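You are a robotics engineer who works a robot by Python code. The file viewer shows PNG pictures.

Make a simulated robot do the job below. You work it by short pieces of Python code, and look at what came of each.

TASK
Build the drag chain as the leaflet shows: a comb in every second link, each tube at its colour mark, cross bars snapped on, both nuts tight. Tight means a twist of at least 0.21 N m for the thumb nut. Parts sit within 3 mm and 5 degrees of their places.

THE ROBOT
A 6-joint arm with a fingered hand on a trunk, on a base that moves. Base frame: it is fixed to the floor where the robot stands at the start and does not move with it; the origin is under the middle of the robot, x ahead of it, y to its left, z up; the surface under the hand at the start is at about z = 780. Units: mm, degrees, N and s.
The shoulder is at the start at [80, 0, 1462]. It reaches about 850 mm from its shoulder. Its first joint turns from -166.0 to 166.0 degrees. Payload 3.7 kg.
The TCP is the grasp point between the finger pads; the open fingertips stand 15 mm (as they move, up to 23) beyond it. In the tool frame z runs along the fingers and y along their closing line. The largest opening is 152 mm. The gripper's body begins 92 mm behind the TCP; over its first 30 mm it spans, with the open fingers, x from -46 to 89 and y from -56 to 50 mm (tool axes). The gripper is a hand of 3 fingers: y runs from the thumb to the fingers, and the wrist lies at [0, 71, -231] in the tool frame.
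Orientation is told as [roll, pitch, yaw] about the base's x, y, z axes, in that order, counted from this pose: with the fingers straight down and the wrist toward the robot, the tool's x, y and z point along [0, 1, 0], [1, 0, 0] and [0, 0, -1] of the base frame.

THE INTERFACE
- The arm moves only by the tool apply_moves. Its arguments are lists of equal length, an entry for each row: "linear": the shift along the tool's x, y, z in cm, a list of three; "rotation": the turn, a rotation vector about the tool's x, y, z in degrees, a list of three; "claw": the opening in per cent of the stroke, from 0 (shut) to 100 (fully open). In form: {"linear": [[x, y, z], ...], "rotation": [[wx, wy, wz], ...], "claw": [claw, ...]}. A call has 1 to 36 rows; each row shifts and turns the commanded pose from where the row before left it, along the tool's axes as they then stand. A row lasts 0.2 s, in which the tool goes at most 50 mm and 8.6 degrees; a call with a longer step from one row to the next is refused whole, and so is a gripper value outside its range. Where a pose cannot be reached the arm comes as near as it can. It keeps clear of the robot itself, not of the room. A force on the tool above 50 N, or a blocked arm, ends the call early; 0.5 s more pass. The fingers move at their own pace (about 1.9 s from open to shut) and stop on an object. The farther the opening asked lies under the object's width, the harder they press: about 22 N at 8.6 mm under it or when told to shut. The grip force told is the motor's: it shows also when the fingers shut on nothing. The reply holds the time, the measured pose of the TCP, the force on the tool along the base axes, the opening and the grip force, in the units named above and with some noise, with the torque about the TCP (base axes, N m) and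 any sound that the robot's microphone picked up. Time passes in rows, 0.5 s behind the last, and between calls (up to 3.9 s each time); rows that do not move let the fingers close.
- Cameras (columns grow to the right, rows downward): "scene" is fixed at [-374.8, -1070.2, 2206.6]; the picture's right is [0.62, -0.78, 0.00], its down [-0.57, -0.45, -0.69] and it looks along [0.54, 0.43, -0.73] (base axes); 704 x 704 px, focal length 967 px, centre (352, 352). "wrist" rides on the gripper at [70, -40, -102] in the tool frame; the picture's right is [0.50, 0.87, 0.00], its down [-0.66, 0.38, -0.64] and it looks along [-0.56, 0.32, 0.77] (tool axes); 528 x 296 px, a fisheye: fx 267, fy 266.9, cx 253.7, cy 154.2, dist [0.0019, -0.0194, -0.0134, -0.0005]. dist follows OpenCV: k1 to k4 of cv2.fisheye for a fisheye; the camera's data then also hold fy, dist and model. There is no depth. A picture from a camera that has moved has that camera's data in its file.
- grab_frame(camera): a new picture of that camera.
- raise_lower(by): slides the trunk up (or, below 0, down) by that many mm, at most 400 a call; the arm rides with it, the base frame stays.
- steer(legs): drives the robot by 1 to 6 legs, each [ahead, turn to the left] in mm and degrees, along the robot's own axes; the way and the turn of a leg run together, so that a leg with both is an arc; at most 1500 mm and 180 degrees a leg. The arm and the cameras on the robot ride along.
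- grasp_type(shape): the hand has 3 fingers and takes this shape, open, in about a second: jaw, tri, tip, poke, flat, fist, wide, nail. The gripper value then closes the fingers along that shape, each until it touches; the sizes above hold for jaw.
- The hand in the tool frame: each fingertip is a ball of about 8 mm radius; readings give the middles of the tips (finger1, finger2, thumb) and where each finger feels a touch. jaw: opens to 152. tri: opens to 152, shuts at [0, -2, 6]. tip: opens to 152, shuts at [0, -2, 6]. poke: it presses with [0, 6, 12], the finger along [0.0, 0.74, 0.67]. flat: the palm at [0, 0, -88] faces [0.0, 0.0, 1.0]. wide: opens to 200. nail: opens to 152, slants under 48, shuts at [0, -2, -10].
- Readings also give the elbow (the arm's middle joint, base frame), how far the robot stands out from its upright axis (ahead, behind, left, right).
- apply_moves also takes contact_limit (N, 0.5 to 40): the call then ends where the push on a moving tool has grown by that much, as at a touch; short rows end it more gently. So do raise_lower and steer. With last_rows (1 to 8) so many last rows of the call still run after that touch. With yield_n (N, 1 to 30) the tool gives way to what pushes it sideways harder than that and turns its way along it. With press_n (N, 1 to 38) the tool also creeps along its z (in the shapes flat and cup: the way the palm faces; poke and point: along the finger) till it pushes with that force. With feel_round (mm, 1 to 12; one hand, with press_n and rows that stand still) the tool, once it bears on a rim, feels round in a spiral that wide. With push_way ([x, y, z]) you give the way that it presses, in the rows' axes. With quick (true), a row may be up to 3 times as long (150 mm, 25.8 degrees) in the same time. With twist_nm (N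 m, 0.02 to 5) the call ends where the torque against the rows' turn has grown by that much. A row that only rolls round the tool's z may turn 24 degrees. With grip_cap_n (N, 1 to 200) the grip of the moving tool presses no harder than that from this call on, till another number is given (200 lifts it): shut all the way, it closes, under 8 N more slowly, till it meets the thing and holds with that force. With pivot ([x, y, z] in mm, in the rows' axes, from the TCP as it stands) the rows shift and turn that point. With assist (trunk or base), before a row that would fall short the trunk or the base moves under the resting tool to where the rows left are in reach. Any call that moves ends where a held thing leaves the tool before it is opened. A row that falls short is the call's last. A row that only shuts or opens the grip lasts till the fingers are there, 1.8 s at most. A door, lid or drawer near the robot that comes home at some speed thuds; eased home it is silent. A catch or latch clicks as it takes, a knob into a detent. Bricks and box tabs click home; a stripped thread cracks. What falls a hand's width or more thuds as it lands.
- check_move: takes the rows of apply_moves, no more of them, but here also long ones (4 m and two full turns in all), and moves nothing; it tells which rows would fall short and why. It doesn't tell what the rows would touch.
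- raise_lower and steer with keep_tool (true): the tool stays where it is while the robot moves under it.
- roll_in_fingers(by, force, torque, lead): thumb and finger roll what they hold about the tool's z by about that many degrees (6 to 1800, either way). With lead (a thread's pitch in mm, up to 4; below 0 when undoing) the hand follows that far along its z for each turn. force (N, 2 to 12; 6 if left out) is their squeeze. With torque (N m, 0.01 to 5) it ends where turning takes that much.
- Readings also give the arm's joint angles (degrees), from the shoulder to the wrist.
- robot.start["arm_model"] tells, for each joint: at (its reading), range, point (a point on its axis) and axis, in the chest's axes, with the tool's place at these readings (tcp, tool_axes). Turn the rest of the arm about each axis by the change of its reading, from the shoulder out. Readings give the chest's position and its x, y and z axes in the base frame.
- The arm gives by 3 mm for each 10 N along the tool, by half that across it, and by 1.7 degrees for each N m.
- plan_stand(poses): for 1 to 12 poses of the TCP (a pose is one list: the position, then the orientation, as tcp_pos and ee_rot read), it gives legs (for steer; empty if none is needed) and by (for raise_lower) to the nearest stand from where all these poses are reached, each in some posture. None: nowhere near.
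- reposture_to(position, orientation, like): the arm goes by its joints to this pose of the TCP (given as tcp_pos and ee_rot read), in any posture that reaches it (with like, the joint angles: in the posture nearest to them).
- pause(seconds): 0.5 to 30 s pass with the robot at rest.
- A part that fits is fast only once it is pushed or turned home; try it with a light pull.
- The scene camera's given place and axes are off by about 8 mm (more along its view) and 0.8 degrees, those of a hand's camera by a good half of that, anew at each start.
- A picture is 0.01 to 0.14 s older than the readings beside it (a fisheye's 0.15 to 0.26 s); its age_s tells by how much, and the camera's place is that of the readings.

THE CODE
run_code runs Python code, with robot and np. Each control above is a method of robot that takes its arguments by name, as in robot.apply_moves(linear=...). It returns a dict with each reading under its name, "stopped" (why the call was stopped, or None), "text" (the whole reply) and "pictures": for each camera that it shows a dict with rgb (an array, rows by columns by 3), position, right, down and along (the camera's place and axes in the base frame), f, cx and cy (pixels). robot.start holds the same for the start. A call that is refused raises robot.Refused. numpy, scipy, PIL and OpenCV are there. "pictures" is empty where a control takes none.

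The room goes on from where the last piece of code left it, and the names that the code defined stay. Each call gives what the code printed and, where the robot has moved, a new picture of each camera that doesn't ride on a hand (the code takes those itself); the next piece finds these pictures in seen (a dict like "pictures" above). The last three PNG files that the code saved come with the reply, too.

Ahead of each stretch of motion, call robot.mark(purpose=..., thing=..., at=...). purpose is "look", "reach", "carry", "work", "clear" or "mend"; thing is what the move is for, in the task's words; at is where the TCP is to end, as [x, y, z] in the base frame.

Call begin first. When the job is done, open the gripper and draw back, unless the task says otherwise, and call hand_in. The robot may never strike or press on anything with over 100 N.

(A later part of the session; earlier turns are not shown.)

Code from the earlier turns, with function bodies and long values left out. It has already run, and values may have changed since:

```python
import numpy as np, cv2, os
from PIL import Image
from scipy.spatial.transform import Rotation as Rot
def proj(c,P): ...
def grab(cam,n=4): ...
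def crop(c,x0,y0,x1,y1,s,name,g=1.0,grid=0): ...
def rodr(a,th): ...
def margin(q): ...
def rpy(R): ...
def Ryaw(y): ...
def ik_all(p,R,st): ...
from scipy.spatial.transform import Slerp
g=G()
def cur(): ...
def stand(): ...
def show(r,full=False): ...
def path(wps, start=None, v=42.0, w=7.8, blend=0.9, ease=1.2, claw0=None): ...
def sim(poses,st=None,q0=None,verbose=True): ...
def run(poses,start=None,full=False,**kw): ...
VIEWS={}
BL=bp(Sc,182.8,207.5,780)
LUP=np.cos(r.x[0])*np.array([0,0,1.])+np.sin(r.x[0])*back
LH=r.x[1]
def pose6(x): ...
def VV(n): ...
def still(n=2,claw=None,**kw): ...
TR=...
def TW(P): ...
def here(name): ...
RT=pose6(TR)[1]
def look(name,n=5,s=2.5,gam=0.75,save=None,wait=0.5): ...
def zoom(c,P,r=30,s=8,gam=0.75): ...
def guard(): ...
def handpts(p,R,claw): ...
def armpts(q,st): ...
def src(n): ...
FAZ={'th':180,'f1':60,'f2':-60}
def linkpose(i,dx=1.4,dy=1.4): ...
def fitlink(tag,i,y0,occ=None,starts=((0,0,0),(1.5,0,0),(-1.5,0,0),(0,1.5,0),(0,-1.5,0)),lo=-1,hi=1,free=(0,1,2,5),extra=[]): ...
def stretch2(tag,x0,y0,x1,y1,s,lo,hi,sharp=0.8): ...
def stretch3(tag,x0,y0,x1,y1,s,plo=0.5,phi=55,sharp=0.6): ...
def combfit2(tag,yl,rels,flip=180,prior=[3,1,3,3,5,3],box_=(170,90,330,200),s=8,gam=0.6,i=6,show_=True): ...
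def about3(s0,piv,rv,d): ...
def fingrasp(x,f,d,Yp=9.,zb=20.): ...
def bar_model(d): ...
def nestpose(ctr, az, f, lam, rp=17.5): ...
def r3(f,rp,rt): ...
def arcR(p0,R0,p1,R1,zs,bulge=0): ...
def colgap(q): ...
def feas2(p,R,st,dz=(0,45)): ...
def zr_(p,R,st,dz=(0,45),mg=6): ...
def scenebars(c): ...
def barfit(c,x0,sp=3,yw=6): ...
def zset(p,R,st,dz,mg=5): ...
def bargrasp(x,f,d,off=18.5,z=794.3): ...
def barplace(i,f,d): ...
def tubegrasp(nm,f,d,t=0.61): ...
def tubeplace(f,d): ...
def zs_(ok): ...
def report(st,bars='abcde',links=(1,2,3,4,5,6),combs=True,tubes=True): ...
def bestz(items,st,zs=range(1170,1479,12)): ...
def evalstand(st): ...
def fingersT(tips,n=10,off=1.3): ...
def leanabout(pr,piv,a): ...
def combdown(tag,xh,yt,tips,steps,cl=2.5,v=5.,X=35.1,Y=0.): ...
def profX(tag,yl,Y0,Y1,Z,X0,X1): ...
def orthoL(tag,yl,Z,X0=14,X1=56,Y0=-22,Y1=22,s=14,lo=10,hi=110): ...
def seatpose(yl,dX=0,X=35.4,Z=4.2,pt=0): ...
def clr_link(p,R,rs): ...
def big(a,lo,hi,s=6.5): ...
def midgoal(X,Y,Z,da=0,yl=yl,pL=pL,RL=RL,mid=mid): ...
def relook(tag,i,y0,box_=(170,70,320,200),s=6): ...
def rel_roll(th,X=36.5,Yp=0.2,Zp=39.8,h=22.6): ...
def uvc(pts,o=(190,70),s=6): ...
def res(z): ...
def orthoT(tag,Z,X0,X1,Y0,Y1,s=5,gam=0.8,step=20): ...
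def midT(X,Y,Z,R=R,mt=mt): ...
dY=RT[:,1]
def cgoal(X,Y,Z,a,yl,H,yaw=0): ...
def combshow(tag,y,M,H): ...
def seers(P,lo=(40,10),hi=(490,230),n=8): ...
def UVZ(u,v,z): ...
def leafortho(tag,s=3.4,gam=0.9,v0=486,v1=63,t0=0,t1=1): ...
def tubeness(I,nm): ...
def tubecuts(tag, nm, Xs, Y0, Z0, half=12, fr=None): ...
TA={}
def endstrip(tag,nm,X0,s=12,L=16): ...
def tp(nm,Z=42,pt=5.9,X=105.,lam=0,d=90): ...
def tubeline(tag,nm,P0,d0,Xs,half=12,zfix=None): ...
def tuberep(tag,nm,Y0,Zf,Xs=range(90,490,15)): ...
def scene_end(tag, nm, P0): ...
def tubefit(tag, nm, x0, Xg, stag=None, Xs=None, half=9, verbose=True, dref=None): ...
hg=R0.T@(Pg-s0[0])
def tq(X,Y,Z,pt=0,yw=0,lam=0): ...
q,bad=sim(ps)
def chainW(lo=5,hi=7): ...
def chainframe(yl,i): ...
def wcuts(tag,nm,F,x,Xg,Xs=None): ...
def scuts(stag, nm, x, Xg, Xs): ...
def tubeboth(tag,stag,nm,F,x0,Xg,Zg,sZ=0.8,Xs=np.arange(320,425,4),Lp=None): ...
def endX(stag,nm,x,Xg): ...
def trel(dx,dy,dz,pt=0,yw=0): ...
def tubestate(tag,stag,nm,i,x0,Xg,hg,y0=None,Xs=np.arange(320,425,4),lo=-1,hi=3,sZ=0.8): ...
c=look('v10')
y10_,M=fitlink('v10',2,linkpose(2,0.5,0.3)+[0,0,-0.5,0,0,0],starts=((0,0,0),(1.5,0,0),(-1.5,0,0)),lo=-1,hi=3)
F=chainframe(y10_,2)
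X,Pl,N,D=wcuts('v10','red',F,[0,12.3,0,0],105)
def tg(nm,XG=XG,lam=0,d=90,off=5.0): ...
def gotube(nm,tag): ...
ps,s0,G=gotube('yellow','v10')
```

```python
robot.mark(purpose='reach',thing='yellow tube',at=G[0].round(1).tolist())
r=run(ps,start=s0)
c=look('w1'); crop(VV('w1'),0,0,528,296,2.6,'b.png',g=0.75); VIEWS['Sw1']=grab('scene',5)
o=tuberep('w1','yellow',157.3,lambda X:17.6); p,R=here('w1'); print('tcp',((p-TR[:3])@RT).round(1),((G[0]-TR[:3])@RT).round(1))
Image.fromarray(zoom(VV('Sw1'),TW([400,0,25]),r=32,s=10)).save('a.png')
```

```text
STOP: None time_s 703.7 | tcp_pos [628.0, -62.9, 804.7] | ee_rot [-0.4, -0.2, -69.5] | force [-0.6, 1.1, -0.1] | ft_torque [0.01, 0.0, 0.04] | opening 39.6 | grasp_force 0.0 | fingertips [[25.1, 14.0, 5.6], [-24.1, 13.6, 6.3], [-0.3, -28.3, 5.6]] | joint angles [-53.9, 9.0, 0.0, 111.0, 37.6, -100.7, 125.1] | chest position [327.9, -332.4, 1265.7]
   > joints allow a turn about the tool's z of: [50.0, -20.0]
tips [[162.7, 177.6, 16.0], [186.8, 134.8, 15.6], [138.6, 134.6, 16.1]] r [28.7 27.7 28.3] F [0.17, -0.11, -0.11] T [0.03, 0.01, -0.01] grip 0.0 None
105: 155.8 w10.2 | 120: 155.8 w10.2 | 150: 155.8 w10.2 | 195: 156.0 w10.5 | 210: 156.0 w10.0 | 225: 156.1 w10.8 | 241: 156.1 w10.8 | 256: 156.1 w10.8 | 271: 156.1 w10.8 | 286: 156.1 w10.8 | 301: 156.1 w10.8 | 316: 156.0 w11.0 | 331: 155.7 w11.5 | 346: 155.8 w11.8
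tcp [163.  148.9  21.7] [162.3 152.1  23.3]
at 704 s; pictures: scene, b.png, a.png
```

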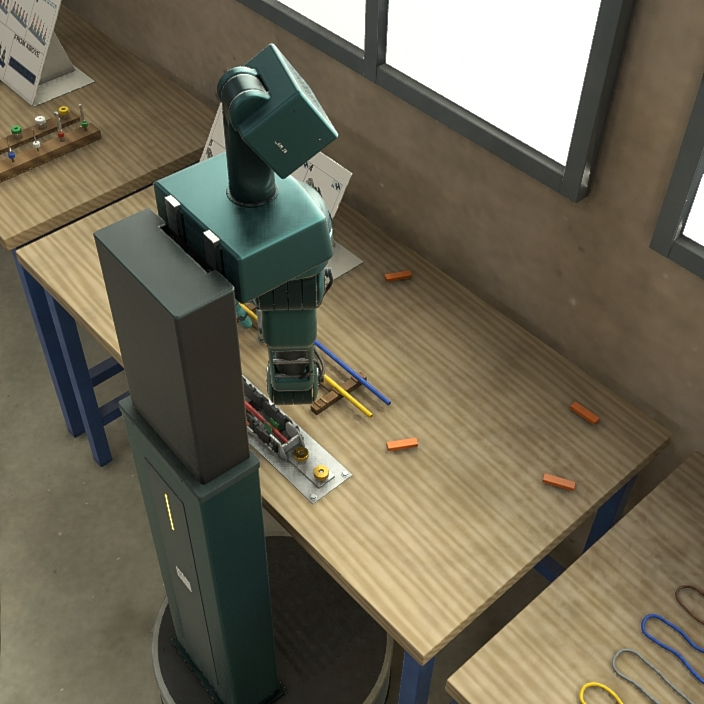

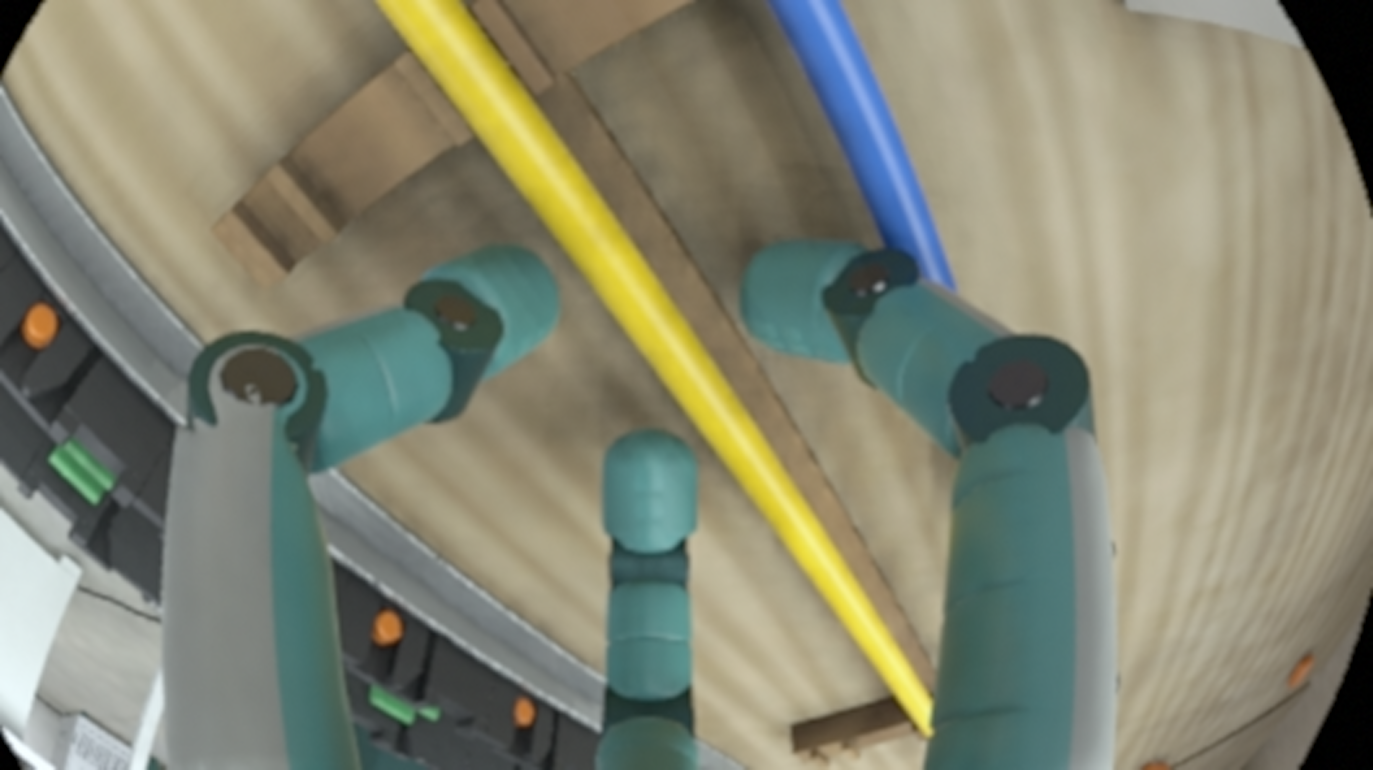

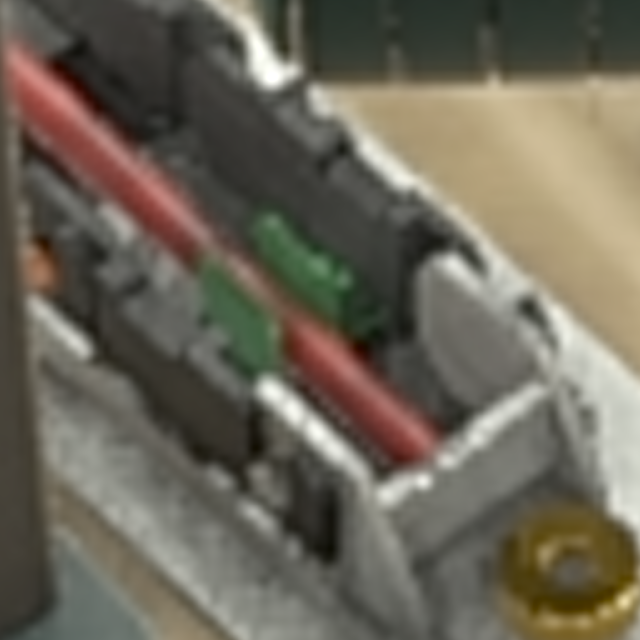

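```python
s0=here('w1'); G2=(TW([162.3,155.9-5.0,23.4]),G[1])
r=run([G2+(26,),G2+(5,)],start=s0,grip_cap_n=10)
c=look('w2'); crop(VV('w2'),0,0,528,296,2.6,'b.png',g=0.75); VIEWS['Sw2']=grab('scene',5)
o=tuberep('w2','yellow',157.3,lambda X:17.6+4*(400-X)/238); p,R=here('w2'); print('tcp',((p-TR[:3])@RT).round(1))
for k in ('Sw1','Sw2'): print(scene_end(k,'yellow',TW([491,158,17.5])))
```

```text
STOP: None time_s 705.7 | tcp_pos [630.0, -62.8, 805.4] | ee_rot [0.1, 0.0, -69.0] | force [0.1, 0.0, -0.6] | ft_torque [-0.05, 0.03, -0.01] | opening 12.5 | grasp_force 0.9 | fingertips [[7.2, 4.1, 2.4], [-6.0, 3.7, 2.3], [0.3, -7.2, 3.3]] | joint angles [-53.7, 9.1, 0.0, 111.1, 37.7, -100.8, 124.4] | chest position [327.9, -332.5, 1265.7]
   > joints allow a turn about the tool's z of: [50.0, -20.0]
tips [[162.1, 162.8, 18.6], [171.8, 146.9, 17.6], [152.7, 146.1, 17.8]] r [10.6 10.2 12.2] F [0.02, -0.23, 0.13] T [0.01, 0.01, 0.02] grip 4.5 None
105: 151.7 w11.2 | 120: 152.0 w11.2 | 211: 153.8 w10.5 | 226: 154.2 w10.8 | 241: 154.5 w10.8 | 256: 154.6 w11.0 | 271: 154.9 w11.0
tcp [163.2 152.3  22.5]
(array([370.8, 414.9]), np.float64(41.02010466467346))
(array([369.5, 415.3]), np.float64(42.38064897247773))
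at 706 s; pictures: scene, b.png
```

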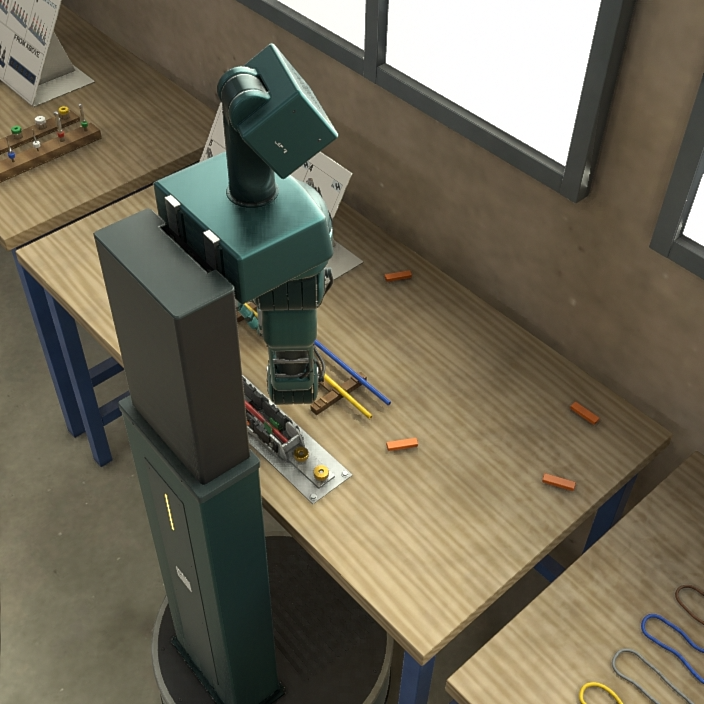

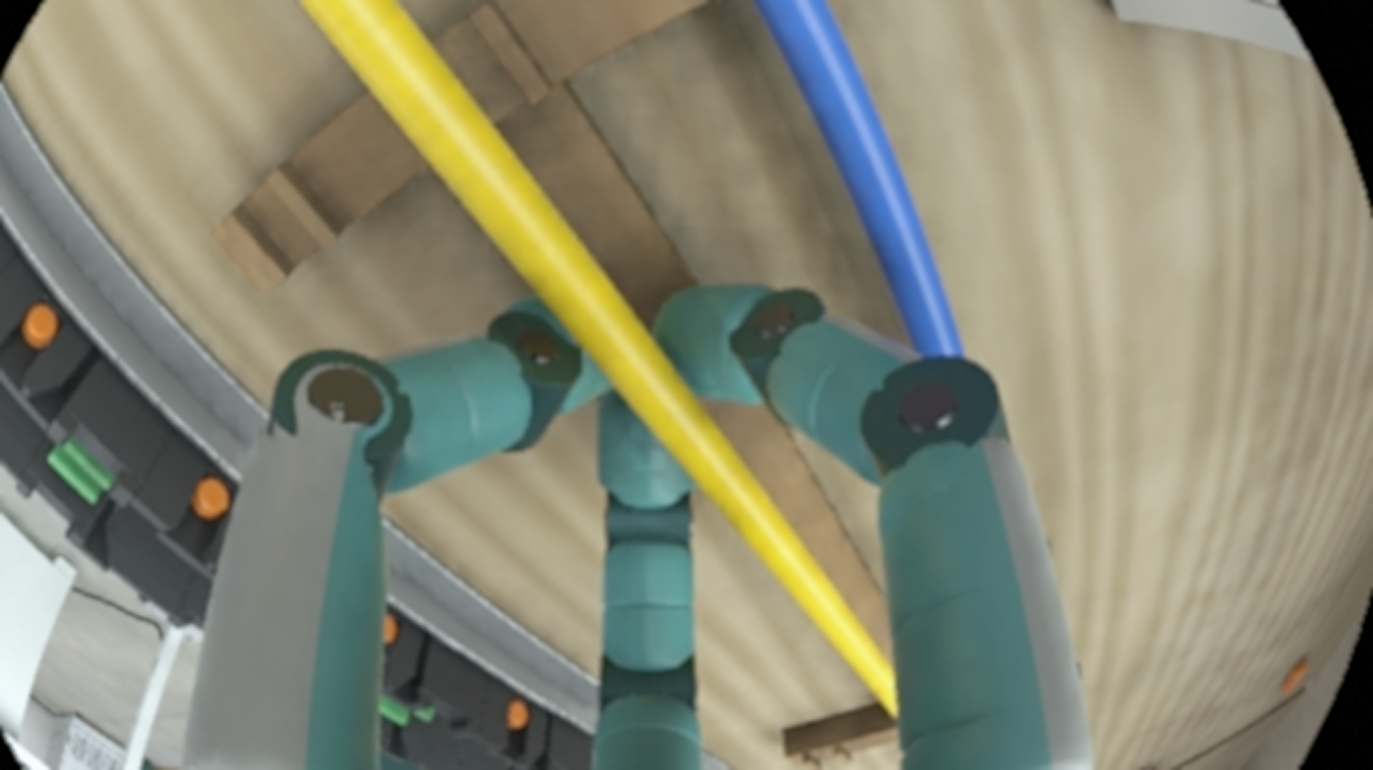

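```python
s0=here('w2'); p,R=s0
robot.mark(purpose='mend',thing='yellow tube',at=TW([230,153,24]).round(1).tolist())
ps=[(p+dY*1.2,R,11),(p+dY*1.2,R,17),(p+dY*1.2,R,26)]
r=run(ps,start=s0)
c=look('w3'); crop(VV('w3'),0,0,528,296,2.6,'b.png',g=0.75); VIEWS['Sw3']=grab('scene',5)
o=tuberep('w3','yellow',157.3,lambda X:17.6); p,R=here('w3'); print('tcp',((p-TR[:3])@RT).round(1))
cS=VV('Sw3'); P=TW([491.3,158,17.5]); J=np.array([proj(cS,P+RT[:,i])-proj(cS,P) for i in range(3)]).T
e1=scene_end('Sw1','yellow',P)[0]; e=scene_end('Sw3','yellow',P)[0]; print('end shift X,Y',np.linalg.solve(J[:,:2],e-e1).round(1))
```

```text
STOP: None time_s 707.7 | tcp_pos [630.9, -61.2, 806.5] | ee_rot [0.1, 0.0, -69.0] | force [-0.2, 0.2, 0.0] | ft_torque [-0.01, 0.03, 0.03] | opening 37.7 | grasp_force 0.0 | fingertips [[24.0, 14.6, 6.2], [-23.4, 14.4, 6.3], [0.0, -27.9, 6.6]] | joint angles [-53.5, 9.3, 0.0, 111.0, 37.8, -101.0, 124.4] | chest position [327.9, -332.5, 1265.7]
   > mean force: [-0.11, -0.16, 0.41]
   > joints allow a turn about the tool's z of: [50.0, -20.0]
tips [[162.2, 181.8, 17.2], [185.9, 140.8, 16.9], [137.6, 139.6, 16.8]] r [28.1 27.5 27.9] F [-0.32, 0.06, 0.05] T [0.01, 0.0, 0.0] grip 0.2 None
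105: 157.7 w10.8 | 120: 157.8 w10.5 | 150: 158.0 w10.2 | 165: 157.8 w10.5 | 210: 158.2 w10.2 | 225: 158.2 w10.2 | 240: 158.4 w10.5 | 255: 158.2 w10.8 | 269: 158.2 w10.8 | 284: 158.2 w10.8 | 299: 158.1 w11.0 | 314: 158.2 w10.8 | 330: 157.8 w11.5 | 344: 158.1 w12.0
tcp [161.7 153.7  23.3]
end shift X,Y [-1.8  0.9]
at 708 s; pictures: scene, b.png
```

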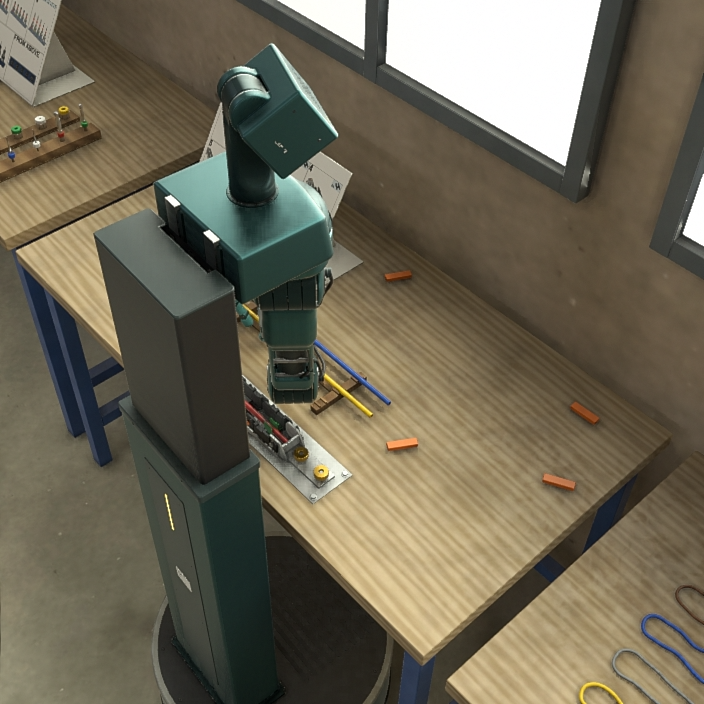

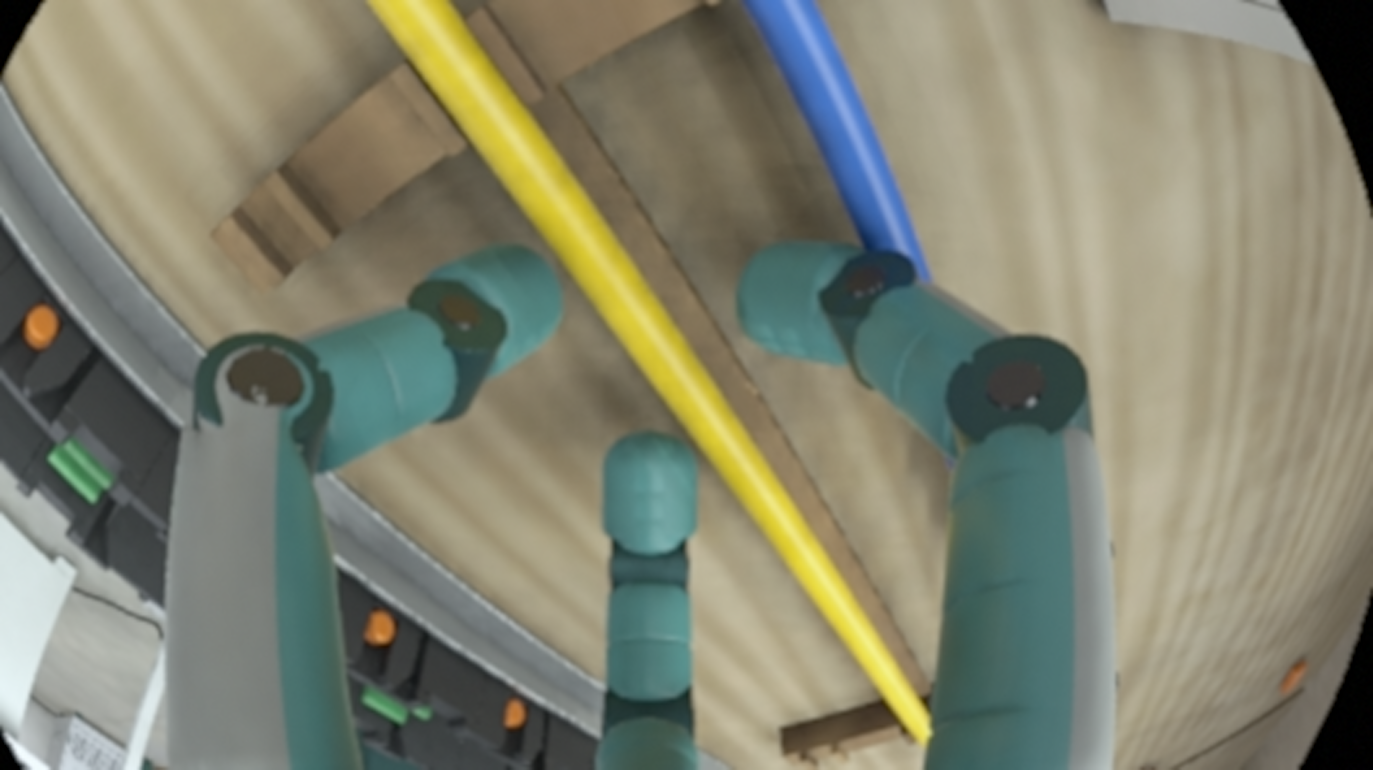

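```python
st=stand()
for zc in (1266,1290,1320):
    s=st[:3]+(zc,)
    for nm in ('yellow','blue'):
        G=tg(nm,230.); out=[]
        for pose in [G,(G[0]+[0,0,20],G[1]),(TW([200,60,62]),G[1]),tp(nm,56,0,174.6),tp(nm,42,7,174.6)]:
            q=ik_all(*pose,s)[1]; A,ra=armpts(q,s); out.append('%.0f/%.0f/%.0f'%(margin(q),colgap(q),(A[:,2]-ra).min()-782.5))
        print(zc,nm,out,proj(VV('Sw3'),A[2]).round(),q.round())
```

```text
1266 yellow ['8/159/81', '4/166/83', '10/142/80', '15/136/81', '14/127/78'] [293. 421.] [-75.  -6.   0. 133.  30. -90. 142.]
1266 blue ['6/189/87', '2/195/90', '10/142/80', '14/132/80', '13/127/79'] [295. 424.] [-82.  -7.   0. 134.  26. -87. 146.]
1290 yellow ['12/152/104', '8/158/105', '14/136/103', '19/133/103', '18/124/103'] [295. 417.] [-75.  -8.   0. 129.  30. -85. 139.]
1290 blue ['9/182/110', '6/187/111', '14/136/103', '18/130/103', '17/125/103'] [298. 419.] [-82.  -9.   0. 130.  26. -82. 144.]
1320 yellow ['17/146/133', '14/150/134', '20/130/132', '23/130/133', '23/122/133'] [297. 410.] [-75. -10.   0. 124.  31. -79. 135.]
1320 blue ['14/176/138', '11/180/139', '20/130/132', '22/128/132', '22/124/134'] [301. 412.] [-82. -11.   0. 125.  27. -76. 141.]
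at 708 s; pictures: none, as the robot has not moved
```

```python
s0=here('w3'); p,R=s0; G2=(p+[0,0,1.2]-dY*0.3,R)
r=run([G2+(22,),G2+(7,)],start=s0,grip_cap_n=5)
c=look('w4'); crop(VV('w4'),0,0,528,296,2.6,'b.png',g=0.75); VIEWS['Sw4']=grab('scene',5)
o=tuberep('w4','yellow',157.3,lambda X:17.6); p,R=here('w4'); print('tcp',((p-TR[:3])@RT).round(1),c['tips'])
e=scene_end('Sw4','yellow',P)[0]; print('end shift X,Y',np.linalg.solve(J[:,:2],e-e1).round(1))
```

```text
STOP: None time_s 709.8 | tcp_pos [630.3, -63.4, 807.7] | ee_rot [0.1, 0.0, -69.0] | force [-1.1, 0.4, 0.0] | ft_torque [0.01, 0.04, -0.05] | opening 15.0 | grasp_force 5.3 | fingertips [[13.0, 8.0, 5.6], [-11.7, 7.2, 5.3], [-0.4, -13.3, 5.2]] | joint angles [-53.6, 9.3, 0.0, 111.1, 37.9, -101.1, 124.5] | chest position [327.7, -332.5, 1265.7]
   > touch: [[7.9, 4.7, 6.3], [-6.2, 10.4, 5.0], [6.1, -10.2, 6.6]]
   > joints allow a turn about the tool's z of: [50.0, -20.0]
tips [[162.2, 168.7, 18.8], [173.9, 147.0, 19.1], [150.5, 146.4, 19.2]] r [15.3 13.7 13.3] F [-0.56, 0.09, -0.27] T [0.01, -0.03, -0.01] grip 3.0 [[8.0, 4.8, 6.1], [-6.2, 9.7, 5.3], [5.6, -10.5, 5.3]]
105: 157.7 w10.8 | 120: 157.8 w10.5 | 210: 158.1 w10.5 | 225: 158.1 w10.5 | 240: 158.1 w10.5 | 255: 158.1 w11.0 | 270: 158.1 w11.0 | 285: 158.1 w11.0 | 300: 158.1 w11.0
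tcp [161.8 153.4  24.4] [[ 13.    8.    5.6]
 [-11.7   7.2   5.3]
 [ -0.4 -13.3   5.2]]
end shift X,Y [0.9 0.4]
at 710 s; pictures: scene, b.png
```

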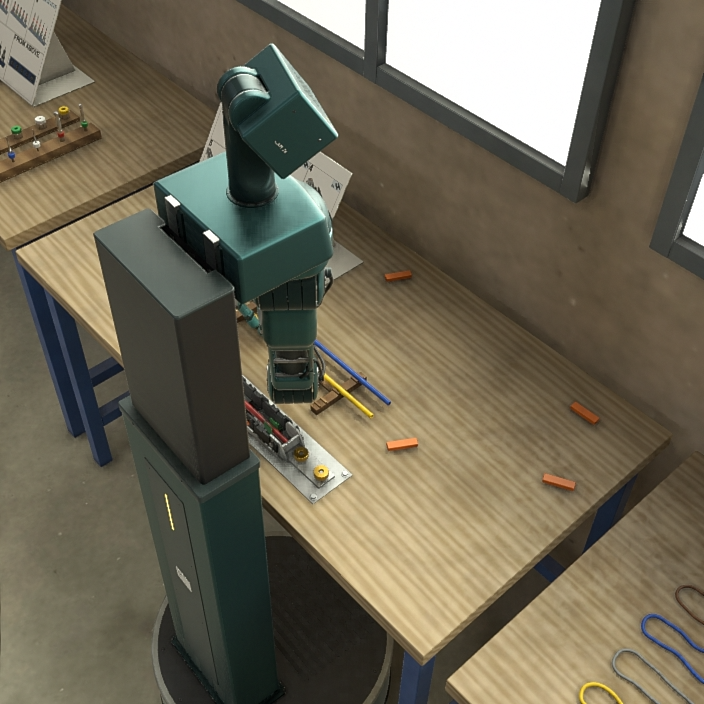

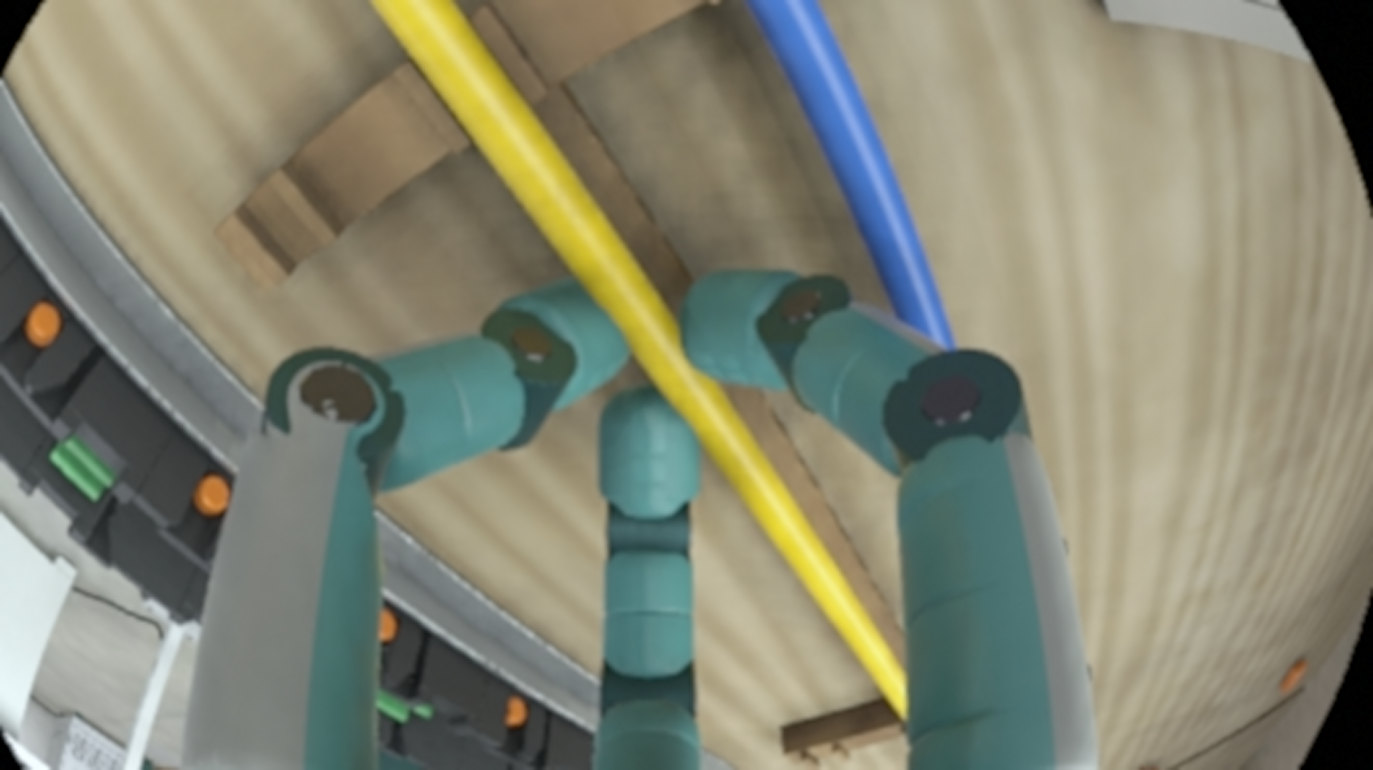

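```python
s0=here('w4'); Pg=TW([161.8,158.0,17.8]); R0=s0[1]; hg=R0.T@(Pg-s0[0]); print(hg.round(1))
robot.mark(purpose='carry',thing='yellow tube',at=tq(105,14,42,0)[0].round(1).tolist())
ps=path([tq(161.8,158,38,-1.5)+(5,)],start=s0,v=9,claw0=5); q,bad=sim(ps); assert not bad
r=run(ps,start=s0,grip_cap_n=6.5)
c=look('w5'); VIEWS['Sw5']=grab('scene',5); crop(VV('w5'),0,0,528,296,2.6,'b.png',g=0.75)
o=tuberep('w5','yellow',158,lambda X:38.)
e=scene_end('Sw5','yellow',TW([491,158,35]))[0]; e4=scene_end('Sw4','yellow',P)[0]; print('end shift X,Z',np.linalg.solve(J[:,[0,2]],e-e4).round(1),((here('w5')[0]-s0[0])@RT).round(1),np.round(rpy(here('w5')[1]),2))
```

```text
[3.9 2.3 6.6]
Traceback (most recent call last):
  File "code329", line 3, in <module>
    ps=path([tq(161.8,158,38,-1.5)+(5,)],start=s0,v=9,claw0=5); q,bad=sim(ps); assert not bad
                                                                      ~~~^^^^
  File "code6", line 69, in sim
    lf=min(lf,(leafdist(np.r_[A,H])-np.r_[ra,rh]).min()); ez=min(ez,(A[:,2]-ra).min())
               ~~~~~~~~^^^^^^^^^^^^
  File "code6", line 48, in leafdist
    d=np.atleast_2d(P)-BL; a=np.clip(d@e1,0,426); b=np.clip(d@LUP,0,LH)
                                     ~^~~
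ValueError: matmul: Input operand 1 has a mismatch in its core dimension 0, with gufunc signature (n?,k),(k,m?)->(n?,m?) (size 2 is different from 3)
at 710 s; pictures: none, as the robot has not moved
```

```python
ey1=np.array(e1); guard(); print(e1,BL,LUP,LH); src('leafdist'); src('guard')
```

```text
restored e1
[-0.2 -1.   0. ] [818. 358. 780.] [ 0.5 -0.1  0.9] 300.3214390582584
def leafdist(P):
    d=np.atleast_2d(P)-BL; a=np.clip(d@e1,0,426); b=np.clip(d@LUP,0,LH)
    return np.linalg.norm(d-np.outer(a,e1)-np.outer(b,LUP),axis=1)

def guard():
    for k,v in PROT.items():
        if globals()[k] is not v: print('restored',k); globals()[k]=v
at 710 s; pictures: none, as the robot has not moved
```

```python
robot.mark(purpose='carry',thing='yellow tube',at=tq(105,14,42,0)[0].round(1).tolist())
ps=path([tq(161.8,158,38,-1.5)+(5,)],start=s0,v=9,claw0=5); q,bad=sim(ps); assert not bad
r=run(ps,start=s0,grip_cap_n=6.5)
c=look('w5'); VIEWS['Sw5']=grab('scene',5); crop(VV('w5'),0,0,528,296,2.6,'b.png',g=0.75)
o=tuberep('w5','yellow',158,lambda X:38.)
e=scene_end('Sw5','yellow',TW([491,158,35]))[0]; e4=scene_end('Sw4','yellow',P)[0]; print('end shift X,Z',np.linalg.solve(J[:,[0,2]],e-e4).round(1),((here('w5')[0]-s0[0])@RT).round(1),np.round(rpy(here('w5')[1]),2))
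```

```text
rows 4 margin 10 maxdq 2 leaflet 89 armlow 873 end [-54.0, 12.0, 113.0, 37.0, -105.0, 128.0]  
STOP: None time_s 711.6 | tcp_pos [630.4, -62.6, 826.7] | ee_rot [-0.7, -0.8, -69.0] | force [0.2, 0.2, 0.4] | ft_torque [0.02, 0.02, -0.01] | opening 14.2 | grasp_force 4.5 | fingertips [[13.1, 7.7, 5.9], [-11.7, 7.2, 5.3], [0.3, -12.6, 5.5]] | joint angles [-54.0, 11.5, 0.0, 113.2, 37.9, -105.2, 127.9] | chest position [328.0, -332.4, 1265.7]
   > touch: [[7.9, 5.0, 6.0], [-7.4, 11.4, 5.1], [6.4, -9.6, 5.8]]
   > joints allow a turn about the tool's z of: [50.0, -20.0]
tips [[162.1, 168.2, 38.9], [174.2, 146.6, 39.8], [151.1, 146.9, 39.2]] r [15.2 13.7 12.6] F [0.11, -0.02, 0.14] T [0.03, -0.01, -0.01] grip 4.5 [[8.1, 5.4, 5.6], [-6.8, 11.3, 4.2], [6.1, -9.4, 6.3]]
105: 157.2 w10.5 | 120: 157.2 w10.5 | 210: 157.7 w10.0 | 225: 157.9 w10.2 | 240: 157.9 w10.2 | 255: 157.9 w10.2 | 270: 157.9 w10.2 | 285: 158.0 w10.5
end shift X,Z [-0.5  8.3] [ 0.2 -0.4 20.5] [ -0.6  -0.8 -69. ]
at 712 s; pictures: scene, b.png
```

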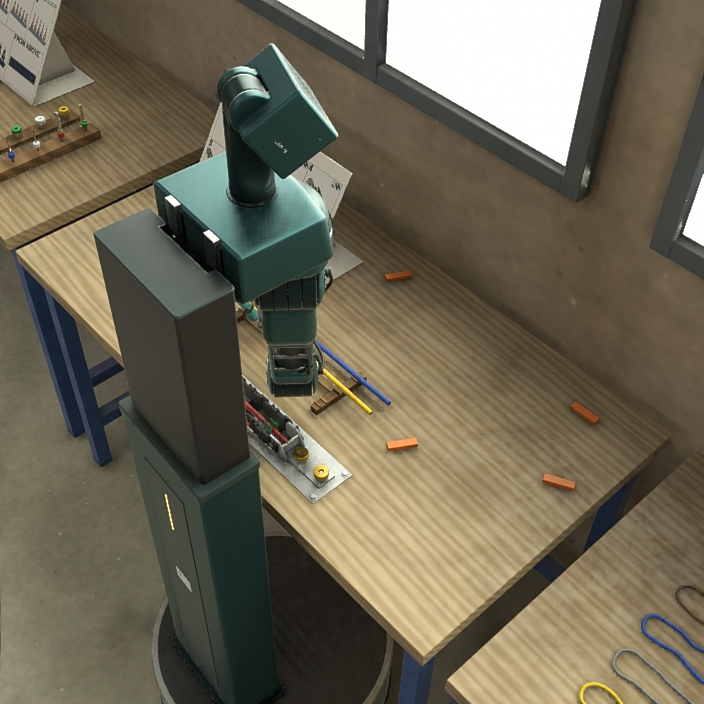

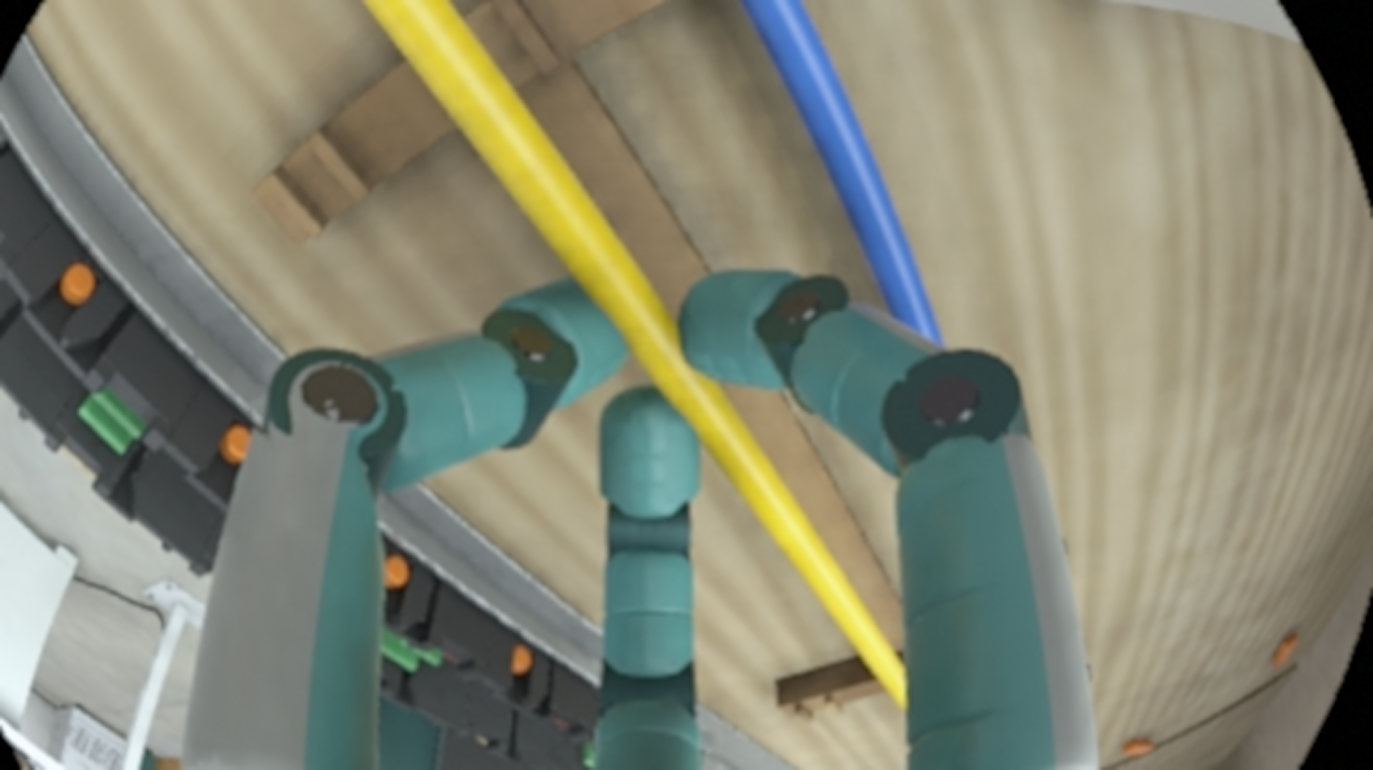

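```python
F0=pose6(TR)
for k,Zg in (('w3',17.6),('w4',17.8),('w5',38.3)):
    print(k); xt=tubeboth(k,'S'+k,'yellow',F0,[158,Zg,0,-0.01],162,Zg,Xs=np.arange(420,484,3))
print([ (k,np.round(rpy(here(k)[1]),2)) for k in ('w3','w4','w5')])
```

```text
w3
X -45: Y 157.4(0.6) Z 17.5(1.5) | X 105: Y 157.8(0.4) Z 17.6(1.0) | X 244: Y 158.2(0.3) Z 17.8(0.6) | X 384: Y 158.5(0.3) Z 17.9(0.6) | X 434: Y 158.7(0.3) Z 18.0(0.7) | 
 yaw 0.16 pitch -0.06 n 35/22 scene width 5.8
w4
X -45: Y 157.4(0.6) Z 17.8(1.5) | X 105: Y 157.8(0.4) Z 17.9(1.0) | X 244: Y 158.2(0.3) Z 17.9(0.6) | X 384: Y 158.5(0.3) Z 17.9(0.7) | X 434: Y 158.6(0.4) Z 17.9(0.8) | 
 yaw 0.14 pitch -0.02 n 24/22 scene width 5.8
w5
X -45: Y 158.3(0.6) Z 43.2(1.5) | X 105: Y 157.7(0.4) Z 39.6(1.0) | X 244: Y 157.2(0.3) Z 36.4(0.6) | X 384: Y 156.7(0.3) Z 33.1(0.7) | X 434: Y 156.6(0.4) Z 31.9(0.8) | 
 yaw -0.20 pitch 1.34 n 25/22 scene width 4.8
[('w3', array([  0.2,   0.1, -69.1])), ('w4', array([  0.2,  -0. , -69.1])), ('w5', array([ -0.6,  -0.8, -69. ]))]
at 712 s; pictures: none, as the robot has not moved
```

```python
s0=here('w5')
wp=[tq(159,150,45,-3.2,0.1),tq(144,112,55,-5.4,0.15),tq(111,26,57,-7.0,0.15),tq(105.3,14.4,56,-7.3,0.15)]
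ps=path(wp,start=s0,v=27,w=2.6,blend=0.6); q,bad=sim(ps); assert not bad
for i,(p,R,c_) in enumerate(ps):
    ptc=np.degrees(Rot.from_matrix(R@R0.T).as_rotvec()@RT[:,1]); gp=(p+R@hg-TR[:3])@RT; a=2.4+1.8*(0.2*i+0.55)+ptc; print(gp.round(),'%.1f'%ptc,'end Z %.0f'%(gp[2]-329*np.sin(np.radians(a))),end=' | ')
r=run(ps,start=s0)
c=look('w6'); VIEWS['Sw6']=grab('scene',5)
xt,yw6=tubestate('w6','Sw6','yellow',2,[14,56,0,-0.02],105,hg); print('end X',endX('Sw6','yellow',xt,105))
```

```text
rows 8 margin 7 maxdq 4 leaflet 102 armlow 877 end [-82.0, 16.0, 113.0, 24.0, -102.0, 151.0]  
[161. 154.  41.] -2.1 end Z 34 | [154. 138.  48.] -3.9 end Z 49 | [145. 116.  54.] -5.1 end Z 59 | [137.  93.  55.] -5.8 end Z 63 | [128.  70.  56.] -6.2 end Z 64 | [119.  46.  57.] -6.6 end Z 65 | [110.  24.  57.] -7.1 end Z 65 | [105.  14.  56.] -7.3 end Z 64 | STOP: None time_s 714.2 | tcp_pos [499.3, 18.3, 843.7] | ee_rot [-3.7, -6.4, -68.7] | force [-0.3, -0.5, -0.4] | ft_torque [0.02, -0.01, -0.01] | opening 13.9 | grasp_force 4.3 | fingertips [[13.1, 7.7, 5.9], [-11.7, 7.2, 5.3], [0.3, -12.6, 5.5]] | joint angles [-81.7, 15.7, 0.0, 112.3, 24.4, -102.2, 150.7] | chest position [328.0, -332.4, 1265.7]
   > touch: [[8.1, 5.3, 5.6], [-7.2, 10.9, 5.9], [5.7, -10.2, 5.4]]
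   > joints allow a turn about the tool's z of: [20.0, -30.0]
  score 0.384 [-0.18, 0.04, 1.22, 0.0, 0.0, 0.16]
  score 0.371 [-0.44, 0.02, 1.13, 0.0, 0.0, 0.17]
  score 0.345 [-0.42, -0.03, 1.08, 0.0, 0.0, 0.19]
grip [104.   15.6  55.6] tips [[103.9, 26.3, 56.3], [115.9, 4.6, 58.4], [92.9, 5.0, 55.3]] r [15.2 13.7 12.6] F [-0.12, -0.2, -0.17] 4.9 [[7.9, 5.3, 5.2], [-7.3, 9.9, 4.7], [6.3, -9.9, 5.3]]
X -45: Y 17.4(0.6) Z 48.5(1.3) | X 105: Y 15.8(0.4) Z 56.4(0.8) | X 244: Y 14.3(0.3) Z 63.8(0.6) | X 384: Y 12.8(0.4) Z 71.2(0.8) | X 434: Y 12.2(0.5) Z 73.9(1.0) | 
 yaw -0.62 pitch -3.03 n 25/22 scene width 4.9
end X 431.10000000000366
at 715 s; pictures: scene, a.png
```

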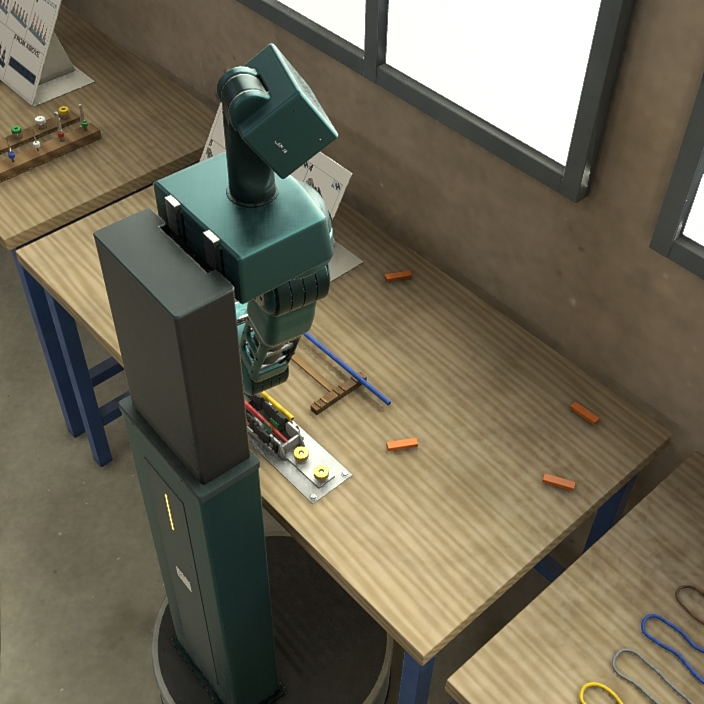

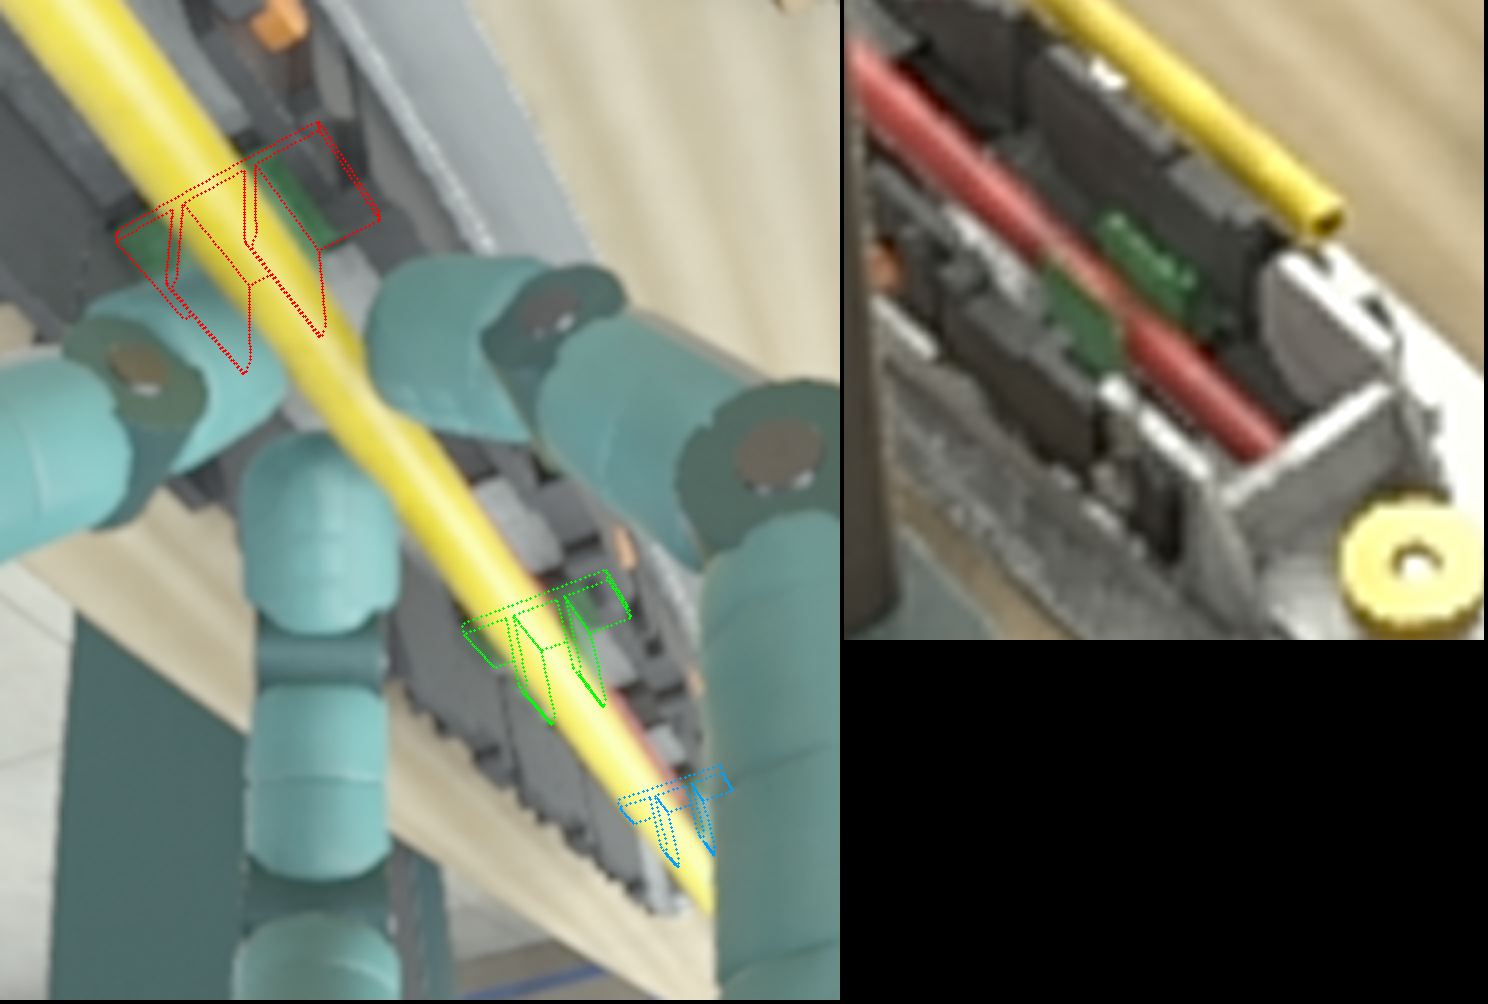

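```python
s0=here('w6'); p,R=s0; Pg=p+R@hg
ps=path([trel(3,-1.9,-8,3.0,0.58)],start=s0,v=5,w=1.3)
r=run(ps,start=s0)
c=look('w7'); VIEWS['Sw7']=grab('scene',5)
xt,yw7=tubestate('w7','Sw7','yellow',2,[14,48,0,-0.02],105,hg); print('end X',endX('Sw7','yellow',xt,105))
```

```text
STOP: None time_s 716.0 | tcp_pos [496.9, 15.8, 834.9] | ee_rot [-2.2, -4.5, -68.5] | force [-0.1, -0.4, -0.2] | ft_torque [0.03, -0.03, 0.0] | opening 13.7 | grasp_force 4.3 | fingertips [[13.1, 7.7, 5.9], [-11.7, 7.2, 5.3], [0.3, -12.6, 5.5]] | joint angles [-81.7, 12.8, 0.0, 114.3, 24.7, -99.2, 149.0] | chest position [327.9, -332.3, 1265.7]
   > touch: [[8.0, 4.9, 6.4], [-6.6, 11.2, 6.4], [6.1, -10.3, 5.4]]
   > joints allow a turn about the tool's z of: [20.0, -30.0]
  score 0.341 [-1.79, -2.06, -0.48, 0.0, 0.0, -0.03]
  score 0.213 [1.17, 0.88, 2.86, 0.0, 0.0, -0.5]
  score 0.158 [-0.72, 1.29, 2.84, 0.0, 0.0, -0.82]
grip [108.3  14.1  47. ] tips [[108.2, 24.7, 47.8], [120.5, 1.8, 49.2], [97.3, 3.3, 47.1]] r [15.2 14.5 12.6] F [-0.11, -0.33, 0.03] 5.0 [[8.1, 4.9, 6.0], [-6.5, 11.3, 5.2], [5.9, -10.2, 5.8]]
X -45: Y 15.4(0.6) Z 44.8(1.3) | X 105: Y 14.1(0.3) Z 47.9(0.8) | X 244: Y 13.0(0.3) Z 50.8(0.6) | X 384: Y 11.9(0.4) Z 53.7(0.9) | X 434: Y 11.5(0.5) Z 54.7(1.1) | 
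 yaw -0.47 pitch -1.18 n 25/19 scene width 4.2
end X 436.5000000000049
at 717 s; pictures: scene, a.png
```

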